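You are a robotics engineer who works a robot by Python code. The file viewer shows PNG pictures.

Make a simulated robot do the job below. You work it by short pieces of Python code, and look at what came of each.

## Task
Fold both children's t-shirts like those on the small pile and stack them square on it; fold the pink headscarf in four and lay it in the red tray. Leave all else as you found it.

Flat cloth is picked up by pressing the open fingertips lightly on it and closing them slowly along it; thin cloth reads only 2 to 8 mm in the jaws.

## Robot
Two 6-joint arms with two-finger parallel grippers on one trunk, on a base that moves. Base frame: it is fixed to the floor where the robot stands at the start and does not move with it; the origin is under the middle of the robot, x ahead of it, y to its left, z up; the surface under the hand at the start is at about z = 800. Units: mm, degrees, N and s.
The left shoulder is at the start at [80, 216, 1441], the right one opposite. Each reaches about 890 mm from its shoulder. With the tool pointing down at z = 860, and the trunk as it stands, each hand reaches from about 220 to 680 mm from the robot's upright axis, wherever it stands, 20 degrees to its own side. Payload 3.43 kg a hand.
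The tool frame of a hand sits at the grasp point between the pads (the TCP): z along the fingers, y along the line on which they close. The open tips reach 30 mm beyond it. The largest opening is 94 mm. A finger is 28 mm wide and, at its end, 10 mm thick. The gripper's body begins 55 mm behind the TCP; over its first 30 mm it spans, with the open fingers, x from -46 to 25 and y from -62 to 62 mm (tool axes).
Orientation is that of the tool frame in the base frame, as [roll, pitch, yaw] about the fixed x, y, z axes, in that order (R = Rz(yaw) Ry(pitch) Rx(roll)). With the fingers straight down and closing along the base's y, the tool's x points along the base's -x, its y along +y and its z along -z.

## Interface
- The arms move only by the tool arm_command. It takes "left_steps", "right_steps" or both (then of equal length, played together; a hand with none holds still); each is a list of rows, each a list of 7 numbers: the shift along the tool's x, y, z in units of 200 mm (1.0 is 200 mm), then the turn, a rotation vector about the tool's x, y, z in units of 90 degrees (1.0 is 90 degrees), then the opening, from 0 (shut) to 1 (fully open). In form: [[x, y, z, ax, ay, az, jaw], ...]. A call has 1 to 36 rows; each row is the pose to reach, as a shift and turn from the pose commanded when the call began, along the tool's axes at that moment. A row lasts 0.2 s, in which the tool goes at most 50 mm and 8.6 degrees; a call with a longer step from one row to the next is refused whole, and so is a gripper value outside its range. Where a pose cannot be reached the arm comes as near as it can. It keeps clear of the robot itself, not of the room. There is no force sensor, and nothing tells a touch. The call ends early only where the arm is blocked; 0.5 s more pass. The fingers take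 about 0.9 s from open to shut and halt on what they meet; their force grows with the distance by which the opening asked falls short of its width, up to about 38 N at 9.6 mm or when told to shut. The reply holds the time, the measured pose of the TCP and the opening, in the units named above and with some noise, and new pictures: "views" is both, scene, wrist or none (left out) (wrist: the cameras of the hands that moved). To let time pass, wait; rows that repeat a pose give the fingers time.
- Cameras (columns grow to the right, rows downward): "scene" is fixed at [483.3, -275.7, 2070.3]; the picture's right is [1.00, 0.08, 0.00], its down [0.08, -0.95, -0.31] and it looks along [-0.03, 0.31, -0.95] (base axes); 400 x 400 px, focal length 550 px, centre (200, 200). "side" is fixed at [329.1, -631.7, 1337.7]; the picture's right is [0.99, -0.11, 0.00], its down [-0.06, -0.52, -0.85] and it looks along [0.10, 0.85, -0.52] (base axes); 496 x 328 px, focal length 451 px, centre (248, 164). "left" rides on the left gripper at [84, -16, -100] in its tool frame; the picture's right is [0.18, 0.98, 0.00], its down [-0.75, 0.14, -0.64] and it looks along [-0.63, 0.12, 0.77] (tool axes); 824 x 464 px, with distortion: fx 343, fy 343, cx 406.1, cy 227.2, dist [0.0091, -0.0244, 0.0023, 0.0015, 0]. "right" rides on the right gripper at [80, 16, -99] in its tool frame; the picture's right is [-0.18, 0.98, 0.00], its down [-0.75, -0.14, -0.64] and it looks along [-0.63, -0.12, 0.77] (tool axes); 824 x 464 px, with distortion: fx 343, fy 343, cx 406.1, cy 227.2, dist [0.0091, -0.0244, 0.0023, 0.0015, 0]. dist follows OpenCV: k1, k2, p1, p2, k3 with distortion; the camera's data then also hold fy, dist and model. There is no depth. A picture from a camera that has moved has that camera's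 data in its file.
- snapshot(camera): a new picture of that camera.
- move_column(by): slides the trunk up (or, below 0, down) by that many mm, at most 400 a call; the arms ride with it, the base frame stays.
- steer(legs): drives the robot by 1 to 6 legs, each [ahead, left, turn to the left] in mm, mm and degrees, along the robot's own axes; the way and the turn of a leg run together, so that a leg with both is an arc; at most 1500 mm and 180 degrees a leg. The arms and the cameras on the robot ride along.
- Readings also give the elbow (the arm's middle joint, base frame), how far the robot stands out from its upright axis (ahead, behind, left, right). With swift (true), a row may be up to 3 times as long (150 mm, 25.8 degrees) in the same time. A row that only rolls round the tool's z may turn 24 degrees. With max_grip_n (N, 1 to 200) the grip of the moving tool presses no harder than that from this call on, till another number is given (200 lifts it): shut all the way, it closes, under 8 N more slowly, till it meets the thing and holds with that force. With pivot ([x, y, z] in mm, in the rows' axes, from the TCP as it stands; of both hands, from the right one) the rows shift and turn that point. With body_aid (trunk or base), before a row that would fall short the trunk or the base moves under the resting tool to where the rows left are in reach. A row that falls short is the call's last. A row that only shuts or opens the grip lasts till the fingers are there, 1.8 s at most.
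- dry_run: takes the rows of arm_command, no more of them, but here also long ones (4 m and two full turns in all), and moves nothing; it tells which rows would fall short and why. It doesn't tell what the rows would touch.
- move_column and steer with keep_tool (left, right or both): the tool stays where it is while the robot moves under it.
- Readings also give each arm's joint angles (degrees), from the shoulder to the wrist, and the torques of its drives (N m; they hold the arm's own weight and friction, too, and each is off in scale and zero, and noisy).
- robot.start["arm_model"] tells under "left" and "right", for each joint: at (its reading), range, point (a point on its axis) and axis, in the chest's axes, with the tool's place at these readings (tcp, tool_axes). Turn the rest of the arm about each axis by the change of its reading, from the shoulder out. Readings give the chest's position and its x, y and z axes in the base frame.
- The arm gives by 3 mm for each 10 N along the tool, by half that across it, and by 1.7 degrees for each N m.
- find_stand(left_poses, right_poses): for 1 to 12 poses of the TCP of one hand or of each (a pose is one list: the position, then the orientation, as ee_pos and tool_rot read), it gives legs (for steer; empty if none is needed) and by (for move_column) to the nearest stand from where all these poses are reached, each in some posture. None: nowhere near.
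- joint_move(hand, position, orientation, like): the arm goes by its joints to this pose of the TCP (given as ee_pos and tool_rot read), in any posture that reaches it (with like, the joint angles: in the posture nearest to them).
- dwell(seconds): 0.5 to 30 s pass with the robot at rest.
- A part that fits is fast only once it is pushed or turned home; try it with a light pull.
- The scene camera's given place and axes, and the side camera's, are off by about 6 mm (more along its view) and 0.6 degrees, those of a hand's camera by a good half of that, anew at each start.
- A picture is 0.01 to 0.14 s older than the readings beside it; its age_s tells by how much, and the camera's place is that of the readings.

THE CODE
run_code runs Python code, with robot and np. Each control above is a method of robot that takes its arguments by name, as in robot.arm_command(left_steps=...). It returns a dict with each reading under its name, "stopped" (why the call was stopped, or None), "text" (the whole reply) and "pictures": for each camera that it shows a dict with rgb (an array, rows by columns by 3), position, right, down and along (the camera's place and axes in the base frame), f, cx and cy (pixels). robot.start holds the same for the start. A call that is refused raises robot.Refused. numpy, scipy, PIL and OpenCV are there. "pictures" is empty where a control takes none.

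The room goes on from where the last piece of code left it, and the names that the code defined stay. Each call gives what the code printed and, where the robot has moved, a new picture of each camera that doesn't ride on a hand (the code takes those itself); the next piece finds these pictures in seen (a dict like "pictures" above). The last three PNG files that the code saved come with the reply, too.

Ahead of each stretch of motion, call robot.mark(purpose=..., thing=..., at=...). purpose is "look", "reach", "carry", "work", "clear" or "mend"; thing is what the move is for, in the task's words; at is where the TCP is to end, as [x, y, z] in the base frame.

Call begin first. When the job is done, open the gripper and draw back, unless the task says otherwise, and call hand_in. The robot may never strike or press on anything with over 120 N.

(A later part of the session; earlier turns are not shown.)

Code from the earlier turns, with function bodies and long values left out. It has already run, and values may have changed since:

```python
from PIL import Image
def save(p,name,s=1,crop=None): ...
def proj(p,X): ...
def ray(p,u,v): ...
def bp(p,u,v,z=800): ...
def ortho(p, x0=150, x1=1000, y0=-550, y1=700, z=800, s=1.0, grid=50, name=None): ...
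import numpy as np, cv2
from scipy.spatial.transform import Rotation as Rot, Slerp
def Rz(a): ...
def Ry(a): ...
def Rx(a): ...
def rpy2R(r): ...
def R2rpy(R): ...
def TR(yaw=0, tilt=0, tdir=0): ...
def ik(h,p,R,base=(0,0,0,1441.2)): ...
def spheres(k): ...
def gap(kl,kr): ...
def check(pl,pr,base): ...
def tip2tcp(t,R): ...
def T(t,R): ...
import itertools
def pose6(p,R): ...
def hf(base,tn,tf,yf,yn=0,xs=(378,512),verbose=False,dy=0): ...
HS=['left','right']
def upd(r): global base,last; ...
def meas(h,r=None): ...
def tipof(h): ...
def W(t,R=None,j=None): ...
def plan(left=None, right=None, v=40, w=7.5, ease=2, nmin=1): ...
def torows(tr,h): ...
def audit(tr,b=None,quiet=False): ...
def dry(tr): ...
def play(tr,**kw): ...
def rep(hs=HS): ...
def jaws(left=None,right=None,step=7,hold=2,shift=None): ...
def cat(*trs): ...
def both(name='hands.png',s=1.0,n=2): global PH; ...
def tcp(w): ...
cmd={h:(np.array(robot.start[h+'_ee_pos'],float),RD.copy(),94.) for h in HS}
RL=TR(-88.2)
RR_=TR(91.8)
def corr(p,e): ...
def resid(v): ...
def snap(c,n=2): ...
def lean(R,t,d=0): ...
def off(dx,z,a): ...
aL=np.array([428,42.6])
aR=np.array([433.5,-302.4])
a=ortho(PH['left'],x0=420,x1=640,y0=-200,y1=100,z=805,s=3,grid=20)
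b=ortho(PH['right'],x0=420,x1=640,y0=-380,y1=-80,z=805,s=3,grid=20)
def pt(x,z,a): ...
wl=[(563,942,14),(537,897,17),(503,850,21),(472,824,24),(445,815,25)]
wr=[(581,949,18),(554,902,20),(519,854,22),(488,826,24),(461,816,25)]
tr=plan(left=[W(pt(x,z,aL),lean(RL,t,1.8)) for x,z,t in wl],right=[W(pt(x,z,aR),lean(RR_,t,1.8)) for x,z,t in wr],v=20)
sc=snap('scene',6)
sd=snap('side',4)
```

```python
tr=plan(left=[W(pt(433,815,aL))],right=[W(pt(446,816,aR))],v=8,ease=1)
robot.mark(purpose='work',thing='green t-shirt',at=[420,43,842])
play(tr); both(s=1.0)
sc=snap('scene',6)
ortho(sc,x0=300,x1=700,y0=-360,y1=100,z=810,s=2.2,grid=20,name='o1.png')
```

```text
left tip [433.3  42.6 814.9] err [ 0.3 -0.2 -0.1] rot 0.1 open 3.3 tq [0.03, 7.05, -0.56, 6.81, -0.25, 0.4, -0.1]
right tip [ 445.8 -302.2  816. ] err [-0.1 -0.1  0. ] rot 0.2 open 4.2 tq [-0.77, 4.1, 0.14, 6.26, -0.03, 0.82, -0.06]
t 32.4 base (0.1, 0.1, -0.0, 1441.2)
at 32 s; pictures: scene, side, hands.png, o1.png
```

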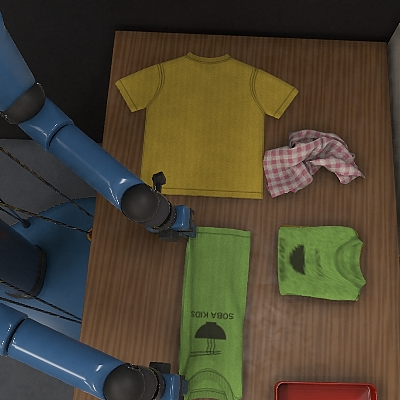

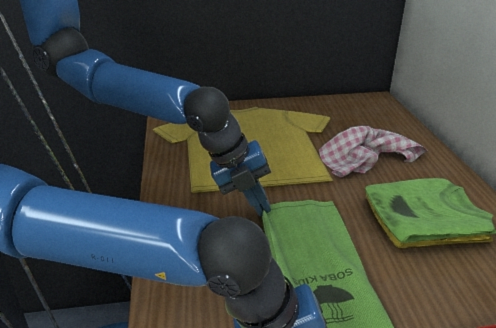

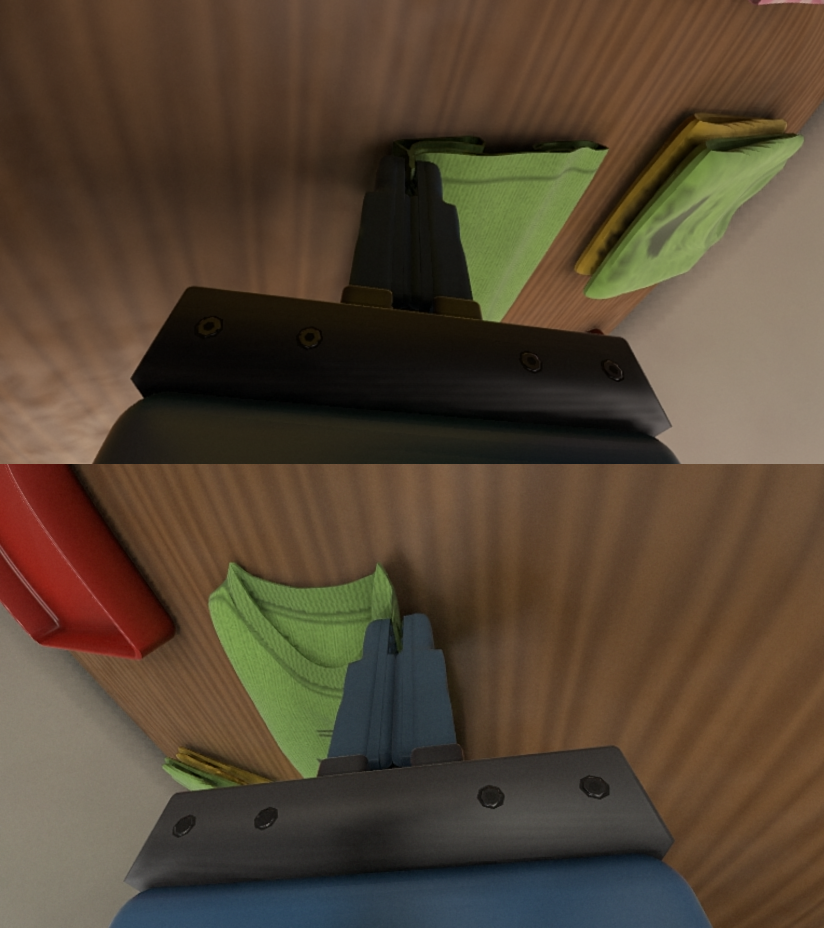

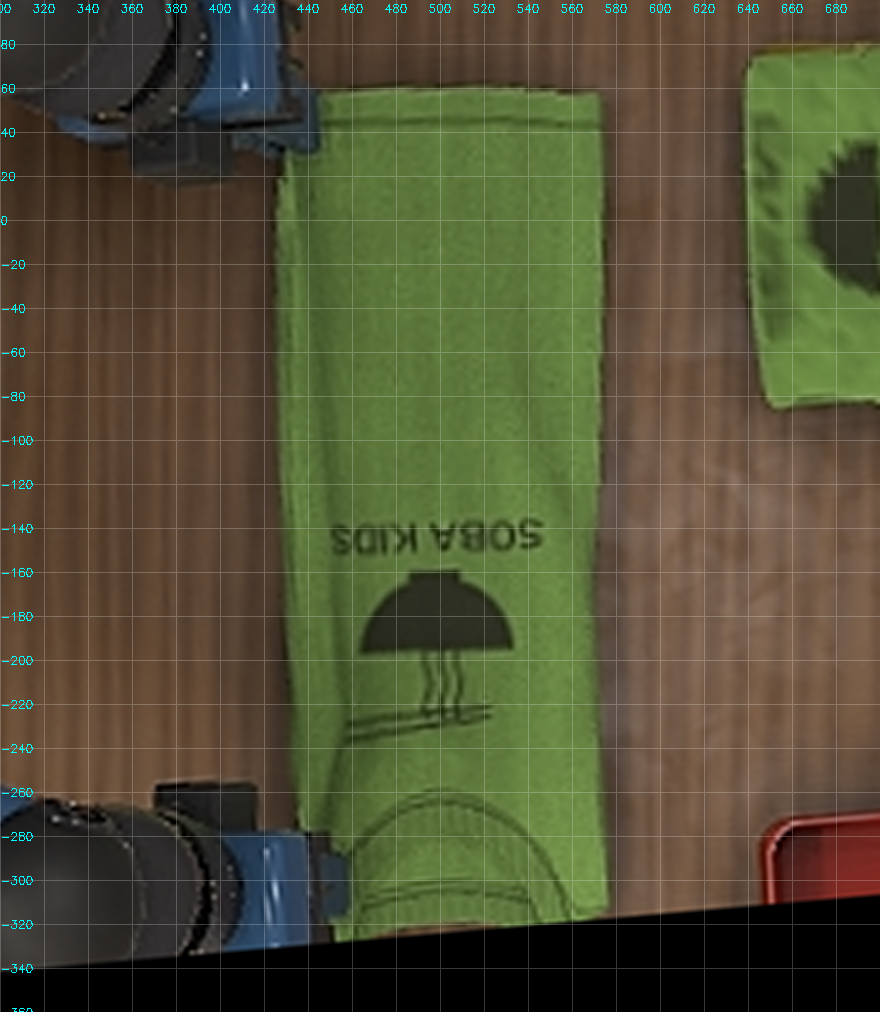

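```python
def packet(c,phi,pitch,half,tn,tf=0,yl=180):
    # c: middle between the tips; phi: turn from the pick-up (ridge along x); pitch: fingers lean toward the -y side of the pick-up frame
    Q=Rz(phi); A=Q@Rx(-pitch)
    return (np.array(c)+Q@[half,0,0],A@TR(yl,tf,0)),(np.array(c)-Q@[half,0,0],A@TR(0,tn,0))
res=[]
for bx,by,th,zc in itertools.product([0,35,70],[0,50,100,150],[-40,-30,-20,-10],[1391,1441,1480]):
  for tn,tf in [(15,0),(25,0),(20,-10),(30,0)]:
    out=[]
    for c,phi,pts in [([495,-131,803],1.8,[0]),([510,-120,1030],10,[0,-15,15,-30,30]),([680,-50,1040],50,[20,35,50]),([845,0,1025],92,[40,50,60]),([660,0,850],92,[30,45,60])]:
        best=(-99,)
        for pi in pts:
            l,r=packet(c,phi,pi,57,tn,tf); m=check(T(*l),T(*r),(bx,by,th,zc))
            best=max(best,(min(m[0],m[1],m[2]/2),pi,*m))
        out.append(np.round(best).astype(int).tolist())
    res.append((min(o[0] for o in out),bx,by,th,zc,tn,tf,out))
for r in sorted(res,reverse=True)[:14]: print(r)
print()
for r in sorted([r for r in res if r[5]<=20],reverse=True)[:6]: print(r)
```

```text
(14, 70, 0, -10, 1441, 30, 0, [[20, 0, 20, 46, 67], [14, 30, 14, 14, 62], [33, 50, 42, 38, 67], [15, 60, 57, 15, 67], [33, 45, 60, 33, 67]])
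(11, 35, 50, -10, 1391, 30, 0, [[11, 0, 11, 38, 67], [11, 30, 11, 12, 67], [33, 50, 42, 35, 67], [11, 60, 47, 11, 67], [33, 45, 59, 39, 67]])
(9, 70, 100, -20, 1391, 25, 0, [[22, 0, 22, 39, 58], [9, 30, 10, 9, 58], [29, 50, 35, 35, 58], [13, 60, 57, 13, 58], [29, 30, 39, 36, 58]])
(8, 70, 100, -20, 1391, 30, 0, [[22, 0, 22, 38, 67], [10, 30, 10, 10, 67], [33, 50, 35, 34, 67], [8, 60, 57, 8, 67], [33, 45, 52, 37, 67]])
(8, 70, 0, -10, 1480, 25, 0, [[8, 0, 8, 51, 58], [14, 30, 20, 14, 58], [29, 35, 34, 42, 58], [9, 60, 46, 9, 58], [23, 45, 51, 23, 58]])
(8, 70, 0, -10, 1441, 25, 0, [[20, 0, 20, 46, 58], [8, 30, 14, 8, 54], [29, 50, 42, 39, 58], [19, 60, 57, 19, 58], [29, 30, 51, 34, 58]])
(7, 70, 100, -20, 1441, 15, 0, [[8, 0, 8, 42, 41], [7, 30, 18, 7, 41], [20, 50, 41, 45, 41], [10, 60, 57, 10, 41], [20, 60, 51, 28, 41]])
(7, 70, 50, -10, 1441, 30, 0, [[7, 0, 7, 44, 67], [13, 30, 17, 13, 67], [33, 50, 45, 35, 67], [15, 60, 49, 15, 67], [33, 45, 58, 34, 67]])
(7, 70, 50, -10, 1441, 25, 0, [[7, 0, 7, 44, 58], [13, 30, 17, 13, 58], [29, 35, 30, 36, 58], [20, 60, 49, 20, 58], [29, 30, 50, 36, 58]])
(7, 70, 50, -10, 1391, 30, 0, [[21, 0, 21, 34, 67], [7, 30, 10, 7, 67], [28, 50, 39, 28, 67], [27, 60, 60, 27, 67], [33, 30, 41, 47, 67]])
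(7, 70, 50, -20, 1441, 20, -10, [[10, 0, 10, 48, 67], [8, 30, 9, 8, 67], [34, 50, 41, 45, 67], [7, 60, 57, 7, 67], [29, 45, 55, 29, 67]])
(7, 70, 50, -20, 1391, 30, 0, [[24, 0, 24, 39, 67], [7, 30, 7, 12, 67], [32, 50, 32, 36, 67], [9, 60, 53, 9, 67], [33, 45, 47, 38, 67]])
(7, 35, 0, -10, 1391, 30, 0, [[25, 0, 25, 40, 67], [7, 30, 7, 8, 54], [33, 50, 39, 38, 67], [10, 60, 54, 10, 67], [33, 45, 55, 39, 67]])
(6, 70, 150, -20, 1391, 25, 0, [[6, 0, 6, 40, 58], [10, 30, 14, 10, 58], [29, 50, 40, 34, 58], [11, 60, 56, 11, 58], [29, 30, 38, 33, 58]])

(7, 70, 100, -20, 1441, 15, 0, [[8, 0, 8, 42, 41], [7, 30, 18, 7, 41], [20, 50, 41, 45, 41], [10, 60, 57, 10, 41], [20, 60, 51, 28, 41]])
(7, 70, 50, -20, 1441, 20, -10, [[10, 0, 10, 48, 67], [8, 30, 9, 8, 67], [34, 50, 41, 45, 67], [7, 60, 57, 7, 67], [29, 45, 55, 29, 67]])
(5, 70, 0, -10, 1480, 15, 0, [[8, 0, 8, 48, 41], [5, 15, 9, 5, 33], [20, 50, 47, 43, 41], [14, 60, 46, 14, 41], [20, 45, 51, 28, 41]])
(4, 70, 100, -20, 1391, 20, -10, [[10, 0, 10, 39, 67], [4, 30, 6, 4, 67], [34, 50, 37, 37, 67], [18, 60, 54, 18, 67], [34, 30, 46, 40, 67]])
(4, 70, 0, -20, 1441, 20, -10, [[23, 0, 23, 47, 67], [5, 30, 5, 5, 54], [34, 50, 37, 45, 67], [4, 60, 55, 4, 67], [27, 45, 52, 27, 67]])
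(3, 70, 50, -20, 1441, 15, 0, [[20, 0, 22, 42, 41], [3, 30, 15, 3, 41], [20, 50, 37, 43, 41], [9, 60, 60, 9, 41], [20, 60, 59, 27, 41]])
at 32 s; pictures: none, as the robot has not moved
```

```python
def goto(bx,by,th):
    x0,y0,t0,_=base; d=Rz(-t0)[:2,:2]@np.array([bx-x0,by-y0]); a=np.radians(th-t0)
    V=np.eye(2) if abs(a)<1e-4 else np.array([[np.sin(a),-(1-np.cos(a))],[1-np.cos(a),np.sin(a)]])/a
    l=np.linalg.solve(V,d); b0=base
    r=robot.steer(legs=[[float(l[0]),float(l[1]),float(th-t0)]]); upd(r)
    Q=Rz(base[2]-b0[2])
    for h in HS:
        p,R,j=cmd[h]; cmd[h]=(Q@(p-[b0[0],b0[1],0])+[base[0],base[1],0],Q@R,j)
    print('stopped',r['stopped']); rep()
robot.mark(purpose='clear',thing='green t-shirt',at=[420,0,930])
t1=plan(left=[W(pt(430,822,aL),None,32)],right=[W(pt(443,823,aR),None,32)],nmin=4,ease=0)
t1={h:t1[h]+[t1[h][-1]] for h in t1}
play(t1)
tr=plan(left=[W(pt(408,850,aL),None,40),W([465,20,900],TR(-120,8,0),56)],right=[W(pt(420,850,aR),None,40),W([405,-215,900],TR(55,22,0),56)],v=40)
audit(tr);play(tr)
robot.mark(purpose='reach',thing='green t-shirt',at=[520,-51,930])
goto(50,50,-15)
sc=snap('scene',6)
ortho(sc,x0=300,x1=700,y0=-360,y1=100,z=812,s=2.2,grid=20,name='o1.png');both()
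```

```text
left tip [430.2  42.2 822.1] err [ 0.3 -0.5  0.1] rot 0.2 open 31.8 tq [-0.17, 7.13, -0.58, 6.66, -0.3, 0.43, -0.06]
right tip [ 443.3 -302.3  822.6] err [ 0.3 -0.1 -0.4] rot 0.2 open 32.4 tq [-0.75, 3.78, 0.27, 6.53, -0.03, 0.55, -0.03]
t 33.6 base (0.1, 0.1, -0.0, 1441.2)
rows 8 margins L,R,gap [ 17.  26. 151.] at [7 7 7]
left tip [465.   20.3 900. ] err [-0.1  0.4 -0. ] rot 0.3 open 55.8 tq [-0.36, 11.1, -0.6, 7.09, -0.11, 0.29, -0.03]
right tip [ 405.  -215.5  900.4] err [-0.2 -0.4  0.4] rot 0.3 open 56.4 tq [0.15, 1.75, 0.07, 6.18, -0.05, 0.61, -0.14]
t 35.8 base (0.1, 0.1, -0.0, 1441.2)
stopped None
left tip [505.  -50.5 899.6] err [ 3.   0.9 -0.4] rot 0.2 open 55.8 tq [-0.02, 11.26, -0.59, 7.03, 0.0, 0.15, -0.11]
right tip [ 385.9 -262.   899.6] err [ 2.6  1.1 -0.4] rot 0.2 open 56.4 tq [-0.92, 1.92, 0.2, 6.3, -0.11, 0.49, -0.04]
t 37.6 base (47.8, 49.6, -15.0, 1441.2)
at 38 s; pictures: scene, side, o1.png, hands.png
```

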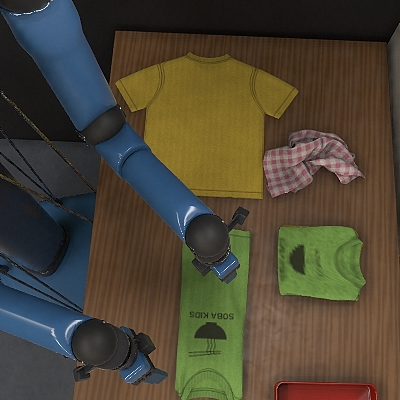

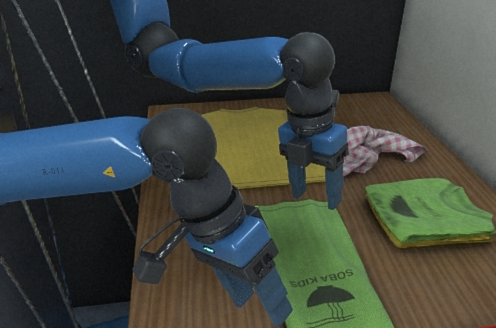

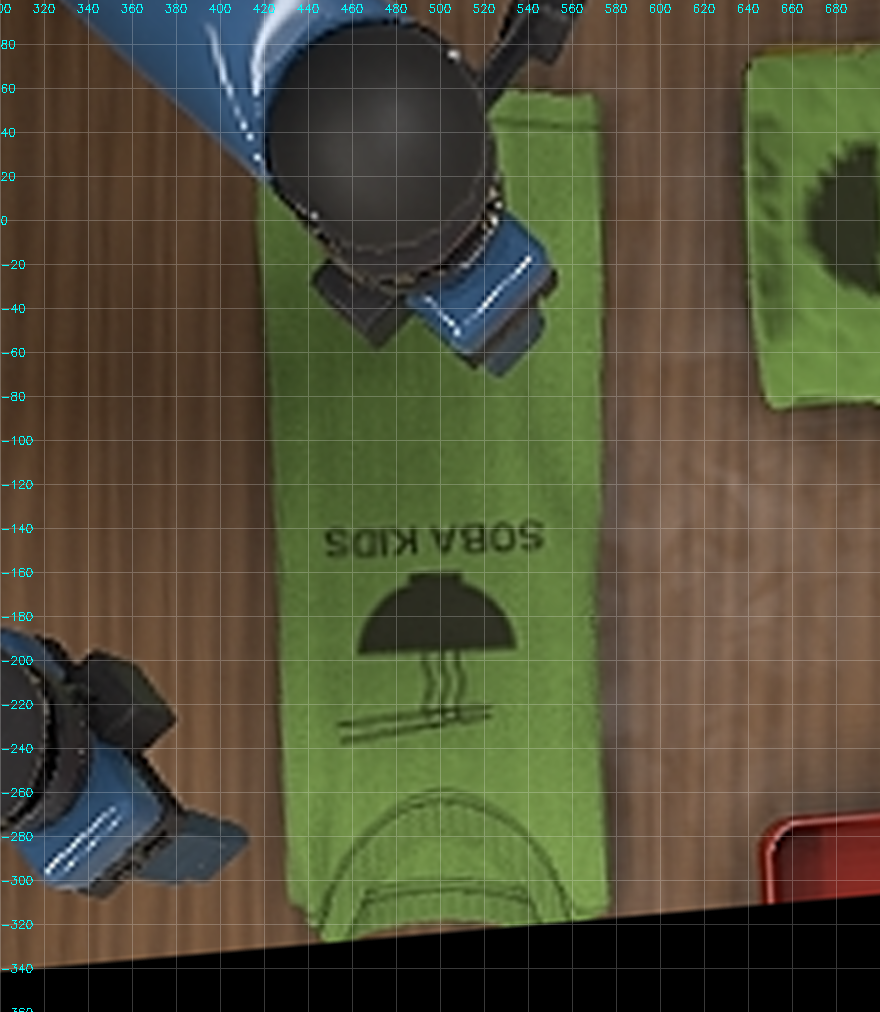

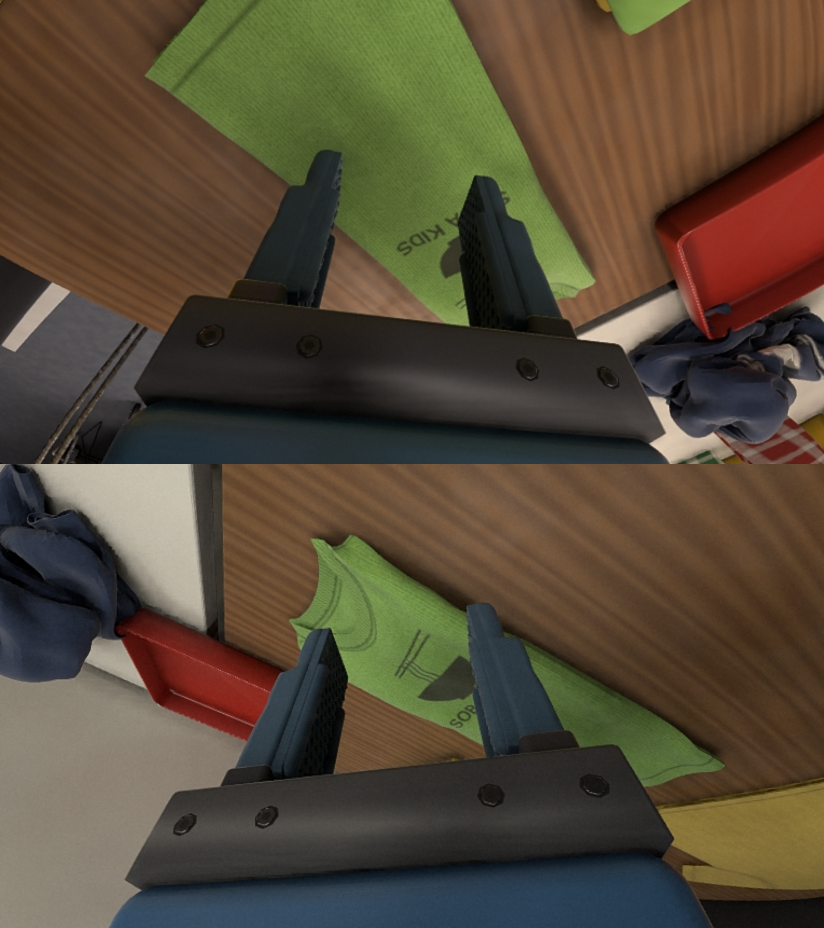

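```python
r=robot.snapshot(camera='side'); print(r['text'])
print(last['text'])
a=ortho(PH['left'],x0=380,x1=700,y0=-360,y1=100,z=812,s=2.2,grid=20)
b=ortho(PH['right'],x0=380,x1=700,y0=-360,y1=100,z=812,s=2.2,grid=20)
Image.fromarray(np.hstack([a,b])).save('o2.png')
save(snap('right',4),'o1.png',3,(270,50,740,340))
```

```text
taken
clock: 37.6
left_ee_pos: [501.0, -49.5, 929.3]
left_tool_rot: [173.2, -4.0, 45.3]
left_opening: 55.8
left_joint angles: [-29.1, 8.0, 0.0, 96.8, -4.0, -97.9, -91.7]
left_joint torques: [-0.02, 11.26, -0.59, 7.03, 0.0, 0.15, -0.11]
left_elbow: [245.0, 177.0, 1088.0]
right_ee_pos: [375.0, -259.0, 927.4]
right_tool_rot: [-161.5, 12.4, -137.9]
right_opening: 56.4
right_joint angles: [-0.2, -18.9, 0.0, 121.1, -0.2, -80.0, -54.8]
right_joint torques: [-0.92, 1.92, 0.2, 6.3, -0.11, 0.49, -0.04]
right_elbow: [-8.0, -158.0, 1086.0]
trunk travel left (down, up): [-773.0, 67.0]
robot x, y, heading: [47.8, 49.6, -15.0]
stands out: [510.0, 380.0, 350.0, 350.0]
chest position: [50.9, 50.5, 1441.2]
chest axes: [[0.9661, -0.2582, -0.001], [0.2582, 0.9661, -0.0008], [0.0011, 0.0005, 1.0]]
at 38 s; pictures: o2.png, o1.png
```

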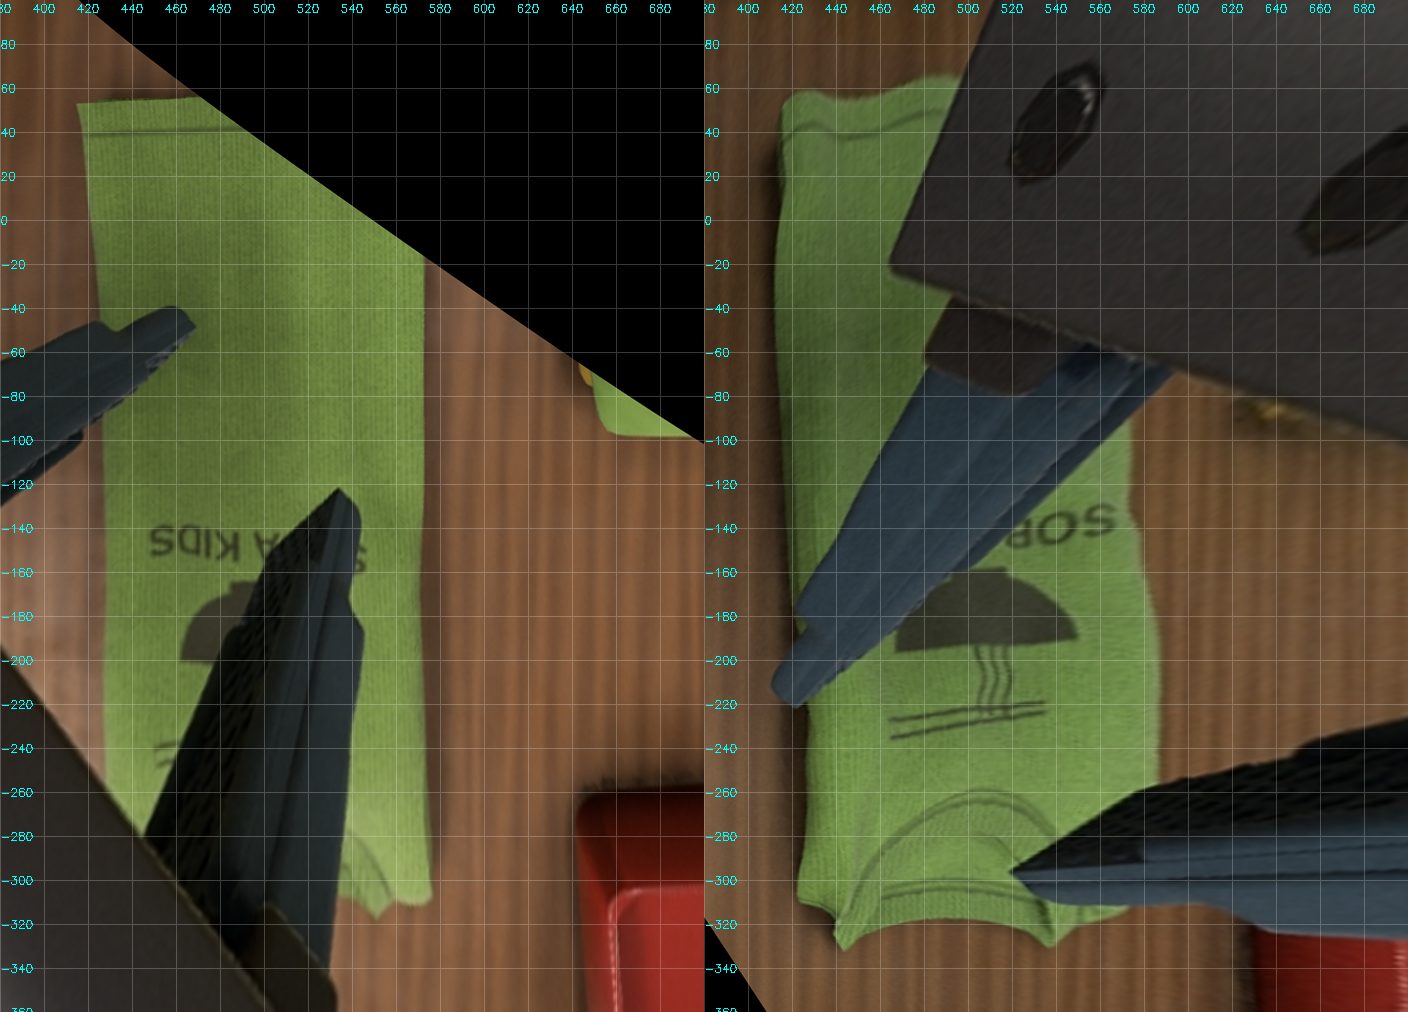

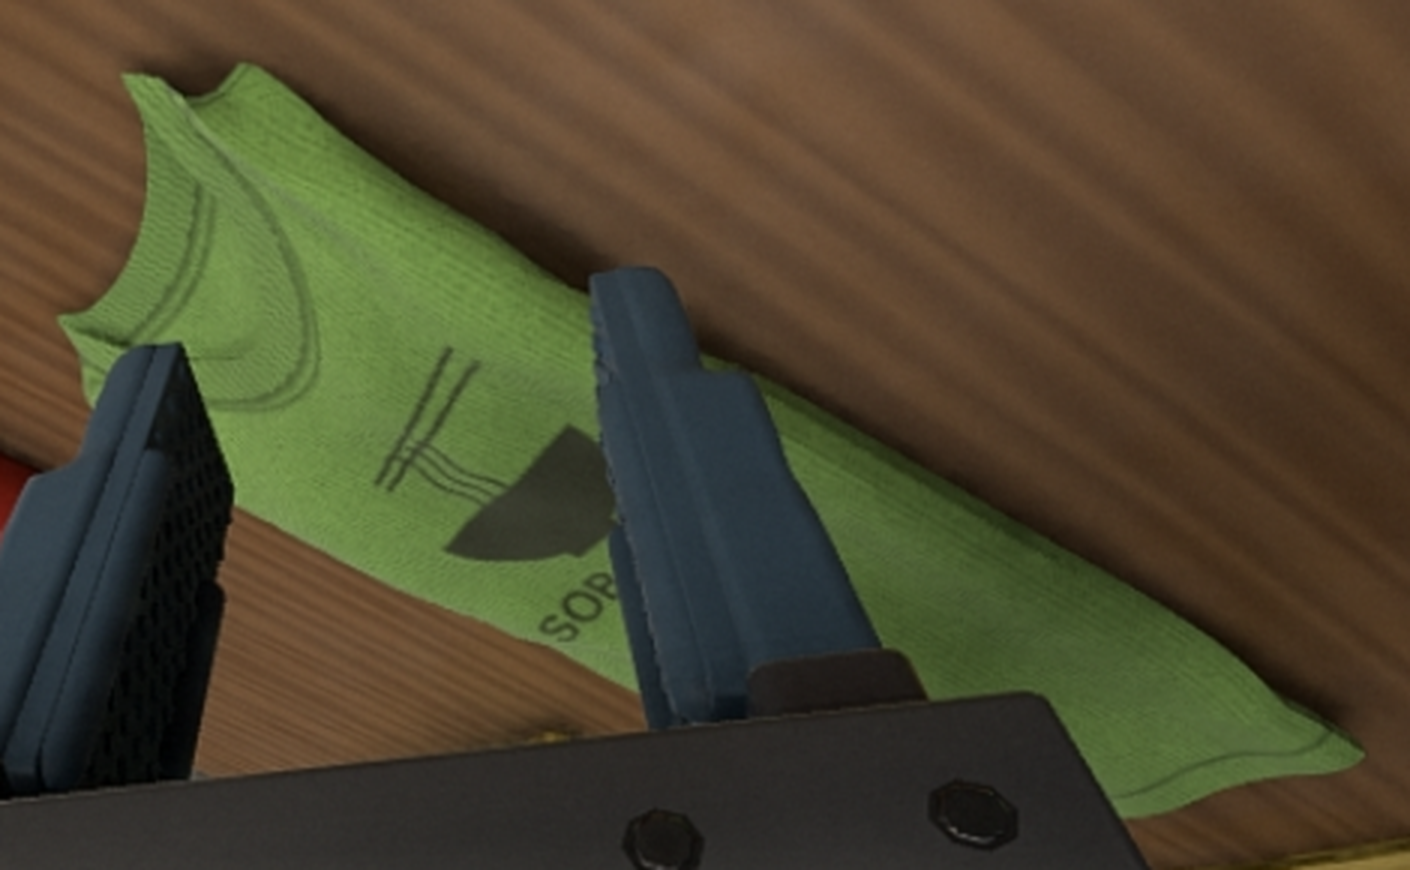

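```python
def upd(r):
    global last,base
    last=r; c=r['chest position']; base=(c[0],c[1],r['robot x, y, heading'][2],c[2])
def sync():
    for h in HS:
        p,R=meas(h); cmd[h]=(p,cmd[h][1] if Rot.from_matrix(R@cmd[h][1].T).magnitude()<0.01 else R,cmd[h][2])
upd(last); sync()
_goto=goto
def goto(*a): _goto(*a); sync()
TN=20
gl,gr=packet([498.5,-131,803],1.5,0,57.5,TN)
tr=plan(left=[W([548,-115,865],TR(-170)),W(gl[0]+[0,0,25],gl[1]),W([*gl[0][:2],802.3],gl[1])],
        right=[W([425,-160,868],TR(12,TN,0)),W(gr[0]+[-3,0,30],gr[1]),W([*gr[0][:2],807],gr[1])],v=28,ease=3)
m=audit(tr);print(m.round().T);dry(tr)
```

```text
rows 11 margins L,R,gap [ 8. 26. 51.] at [10  0 10]
[[ 17.  17.  17.  18.  19.  21.  25.  20.  13.  10.   8.]
 [ 26.  26.  27.  29.  31.  33.  37.  41.  44.  46.  47.]
 [146. 135. 120. 102.  86.  73.  62.  56.  53.  51.  51.]]
every row is in reach
at 38 s; pictures: scene, side
```

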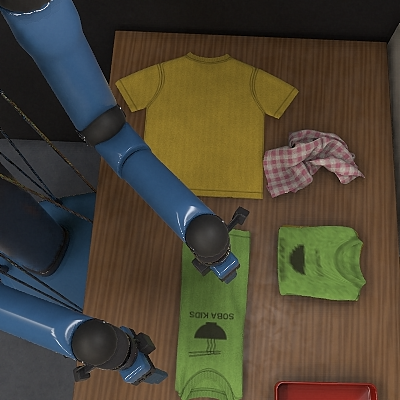

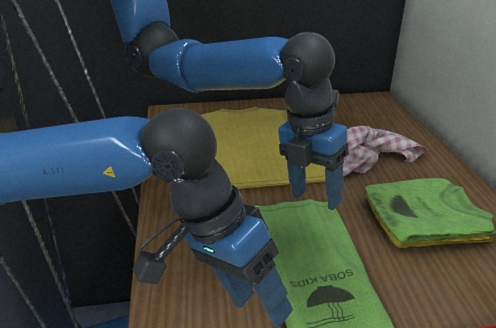

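```python
def pk(way,half,tn,tf=0,j=None,**kw):
    L=[];R=[]
    for c,phi,pi in way:
        l,r=packet(c,phi,pi,half,tn,tf); L.append(W(l[0],l[1],j));R.append(W(r[0]+Rz(phi)@Rx(-pi)@np.array([0,0,14*np.sin(np.radians(tn))]),r[1],j))
    return plan(left=L,right=R,**kw)
sv=dict(cmd)
cmd.update({h:tr[h][-1] for h in HS})
t2=pk([([500,-131,900],1.5,6),([520,-125,1000],6,28),([570,-100,1042],25,38),([700,-40,1048],65,50),([835,-2,1035],92,56)],57.5,TN,v=35)
m=audit(t2);print(m.round().T)
cmd.update(sv)
robot.mark(purpose='reach',thing='green t-shirt',at=[556,-130,832])
play(tr);both(s=1.5)
```

```text
rows 22 margins L,R,gap [11. 11. 45.] at [0 7 5]
[[11. 19. 26. 21. 19. 18. 19. 20. 22. 25. 29. 33. 37. 39. 39. 41. 44. 48.
  53. 59. 60. 56.]
 [45. 41. 35. 28. 21. 15. 11. 11. 13. 17. 23. 29. 33. 36. 40. 45. 51. 59.
  50. 33. 21. 15.]
 [51. 51. 51. 51. 45. 45. 47. 50. 50. 51. 50. 50. 49. 49. 50. 51. 51. 52.
  52. 52. 51. 51.]]
left tip [ 555.1 -129.8  804.7] err [-1.  -0.4  2.4] rot 0.1 open 55.8 tq [-0.33, 16.4, -0.55, 4.77, -0.16, 0.26, 0.0]
right tip [ 440.4 -133.1  808.6] err [-0.9 -0.6  1.5] rot 0.5 open 56.4 tq [0.36, 2.87, 0.01, 4.95, -0.12, 0.0, -0.08]
t 40.3 base (48.2, 50.3, -15.0, 1441.3)
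at 40 s; pictures: scene, side, hands.png
```

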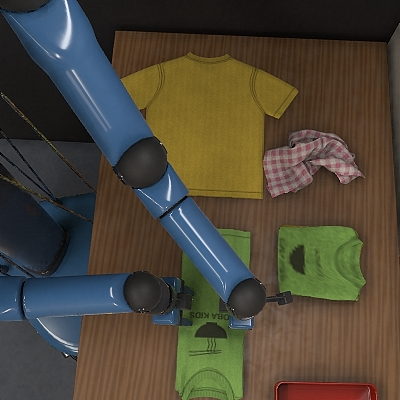

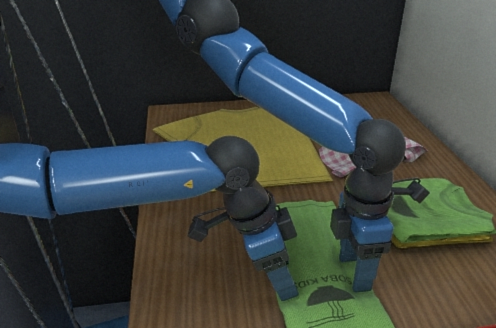

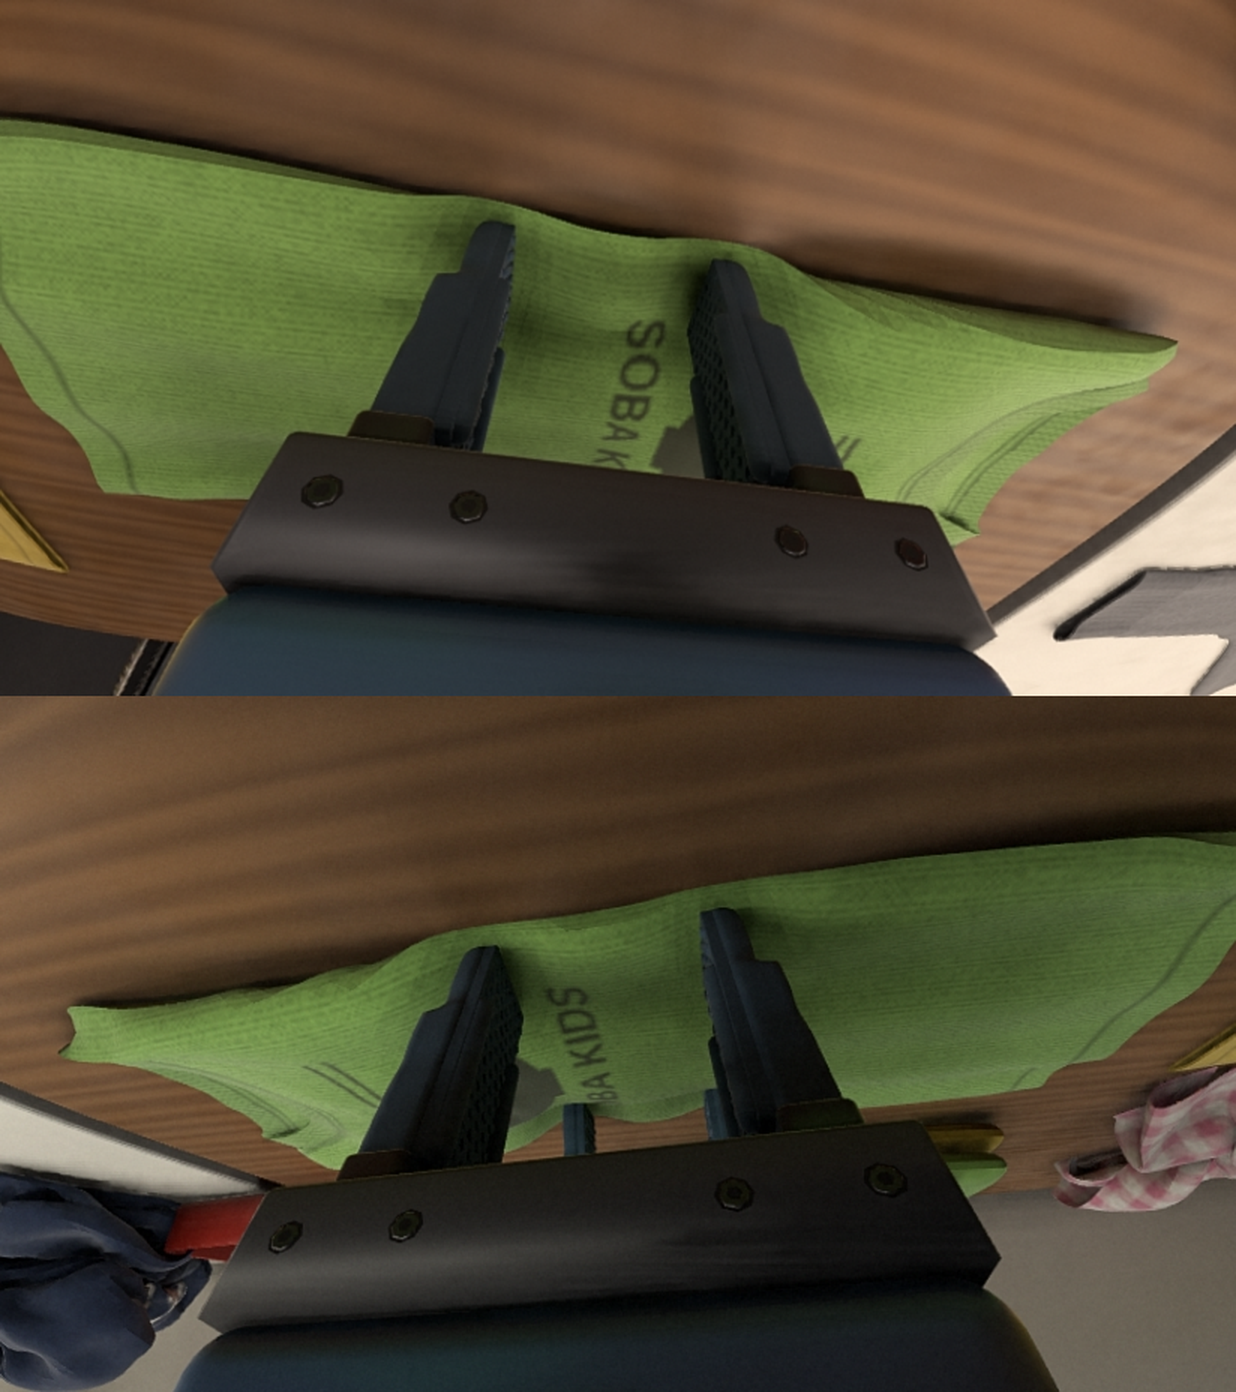

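```python
play(jaws(0,0,step=9.5,hold=1,shift={'right':[0,0,-0.7]})); both(s=1.5)
```

```text
left tip [ 555.2 -130.4  805.2] err [-0.8 -0.8  2.9] rot 0.2 open 6.9 tq [-0.62, 14.94, -0.53, 5.09, 0.1, -0.02, -0.07]
right tip [ 440.9 -132.8  808.5] err [-0.4 -0.3  2.1] rot 0.4 open 6.3 tq [-0.47, 3.04, 0.04, 4.58, -0.08, 0.13, -0.07]
t 43.0 base (48.5, 50.1, -15.0, 1441.3)
at 43 s; pictures: scene, side, hands.png
```

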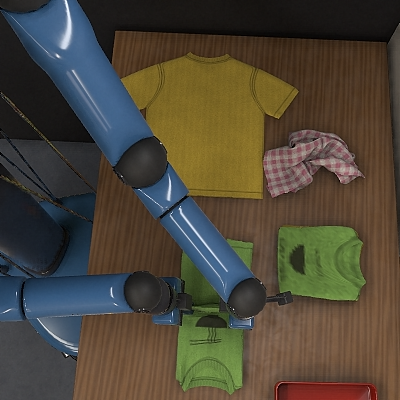

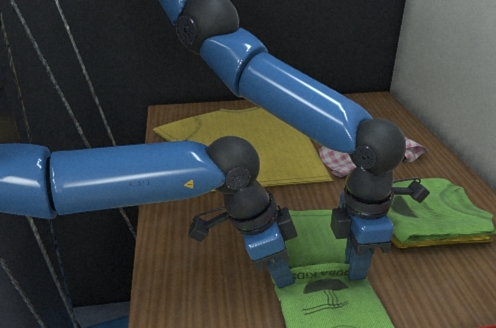

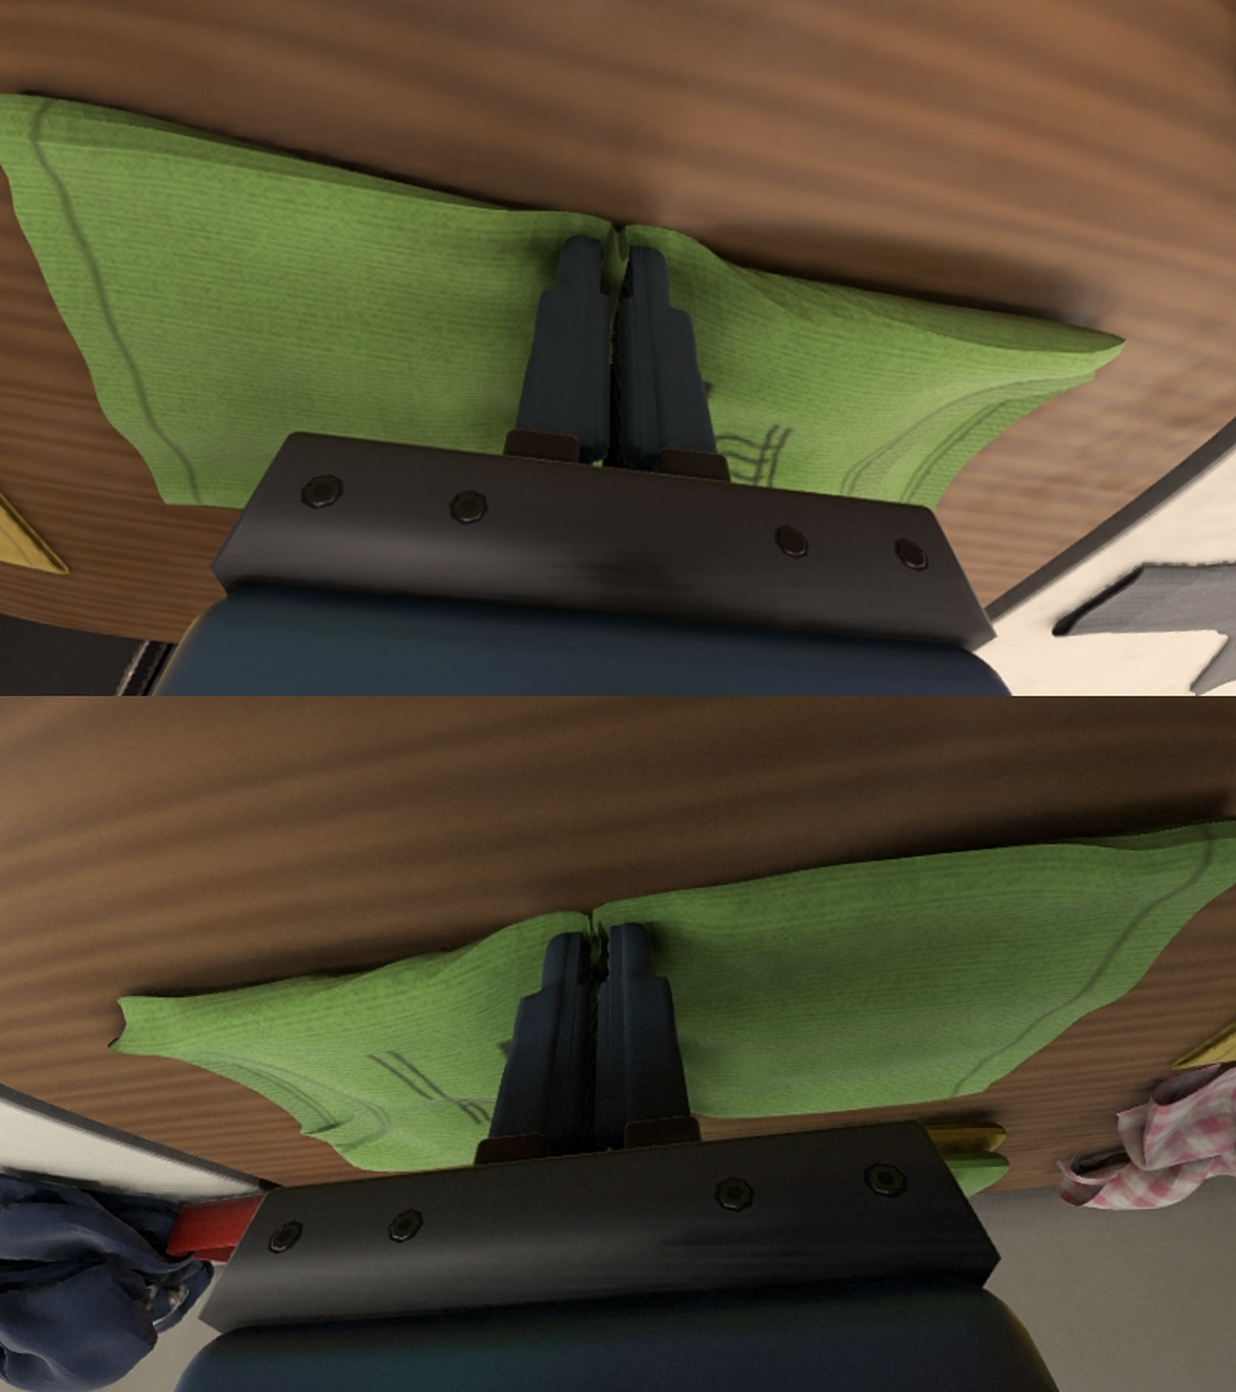

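```python
tr=pk([([499,-131,890],1.5,4),([512,-128,985],3,22),([560,-105,1035],20,35)],57.5,TN,v=28)
m=audit(tr)
robot.mark(purpose='work',thing='green t-shirt',at=[608,-69,1060])
play(tr);both(s=1.5)
save(snap('side',4),'o1.png',2.5)
```

```text
rows 12 margins L,R,gap [10. 11. 41.] at [0 8 7]
left tip [ 612.8  -86.4 1035.5] err [-1.1 -1.1  0.5] rot 0.2 open 6.6 tq [0.24, 14.59, -0.55, 6.5, 0.4, 0.76, -0.07]
right tip [ 503.3 -122.2 1039.2] err [-1.9 -0.1  0.2] rot 0.3 open 6.0 tq [-0.34, 6.91, 0.06, 5.78, -0.5, 0.78, -0.16]
t 45.9 base (49.6, 49.7, -15.0, 1441.2)
at 47 s; pictures: scene, side, hands.png, o1.png
```

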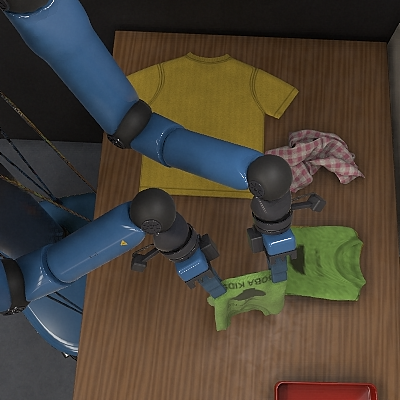

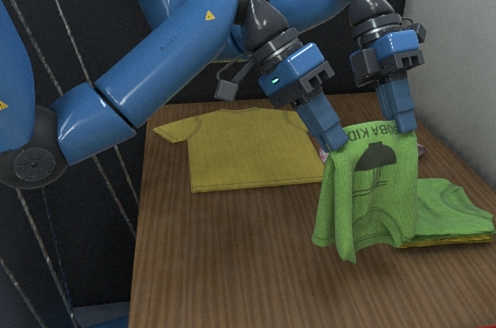

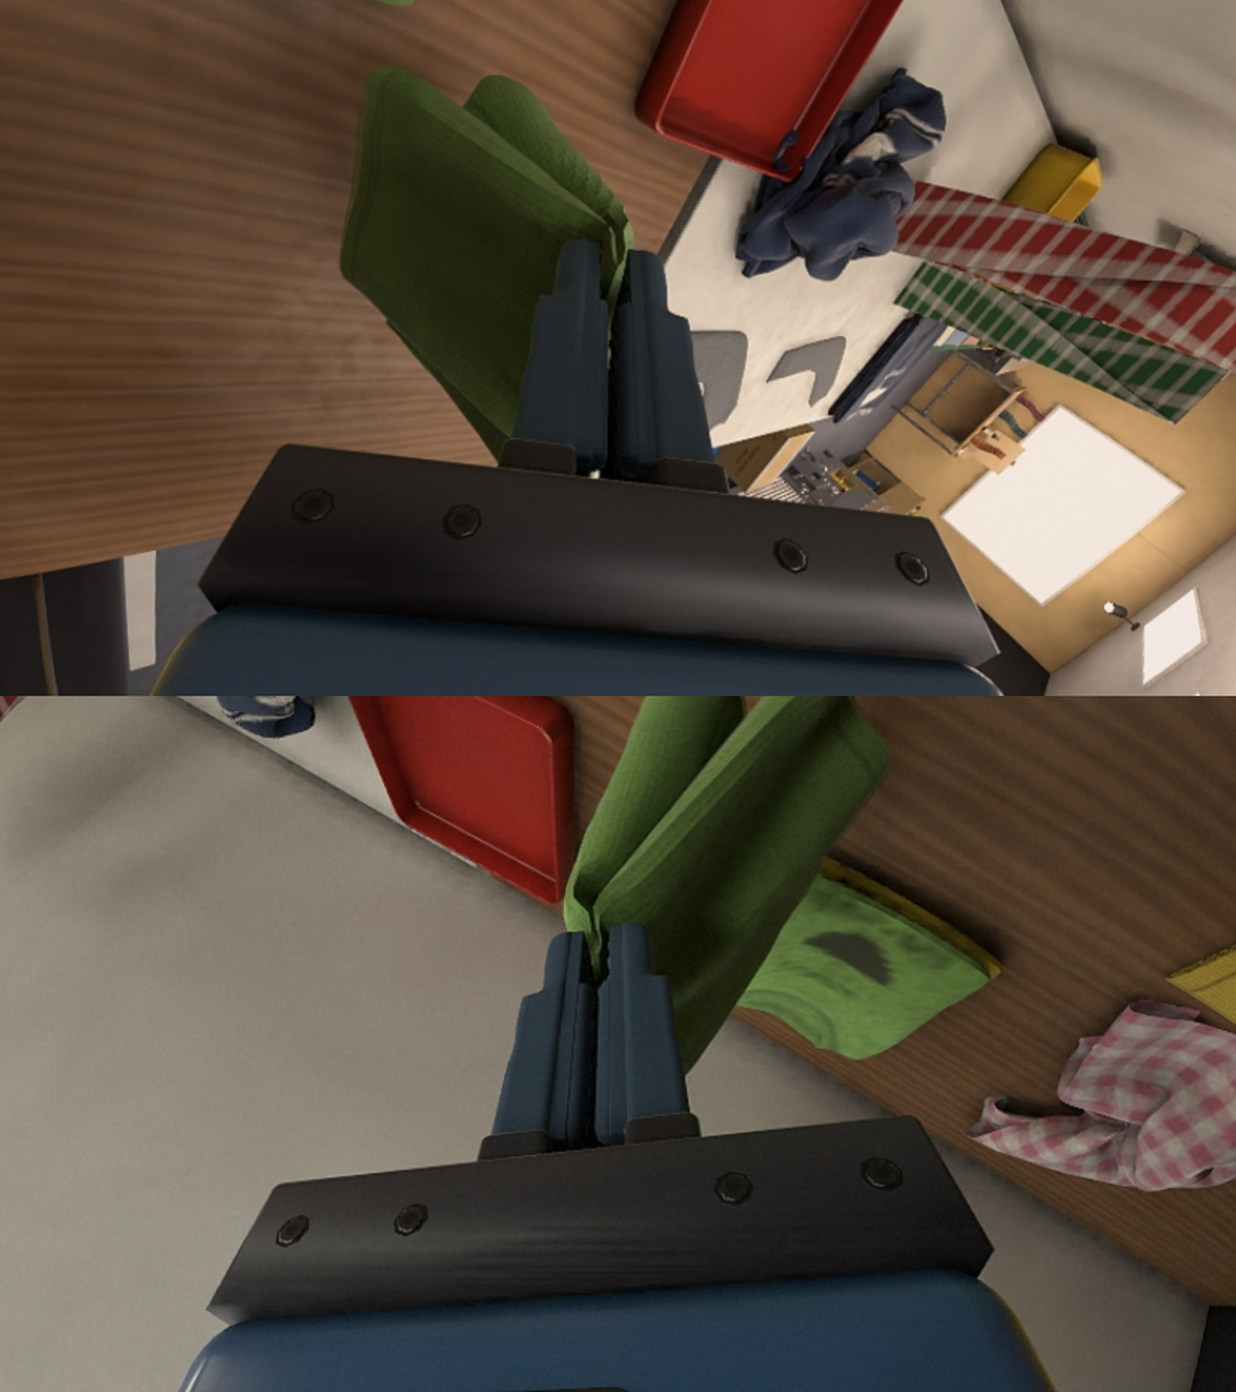

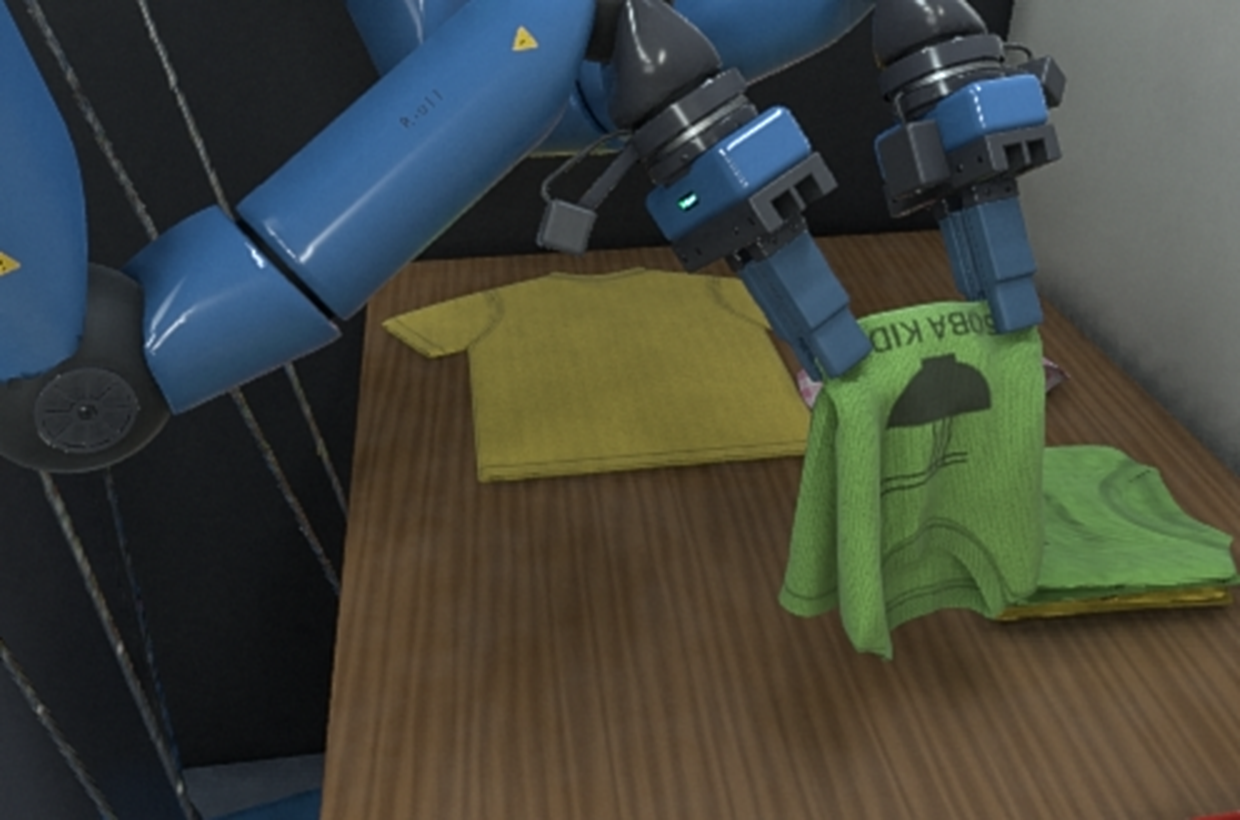

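```python
sc=snap('scene',6); save(sc,'o1.png',8,(190,240,320,350))
sd=snap('side',6); save(sd,'o2.png',7,(295,105,440,275))
def tri(*obs):
    A=np.zeros((3,3));b=np.zeros(3)
    for p,u,v in obs:
        o=0 if 'dist' not in p else 0
        d=ray(p,u,v);d/=np.linalg.norm(d);M=np.eye(3)-np.outer(d,d);A+=M;b+=M@p['position']
    X=np.linalg.solve(A,b)
    return X.round(1),[round(float(np.linalg.norm(proj(p,X)-[u,v])),1) for p,u,v in obs]
```

```text
at 48 s; pictures: o1.png, o2.png
```

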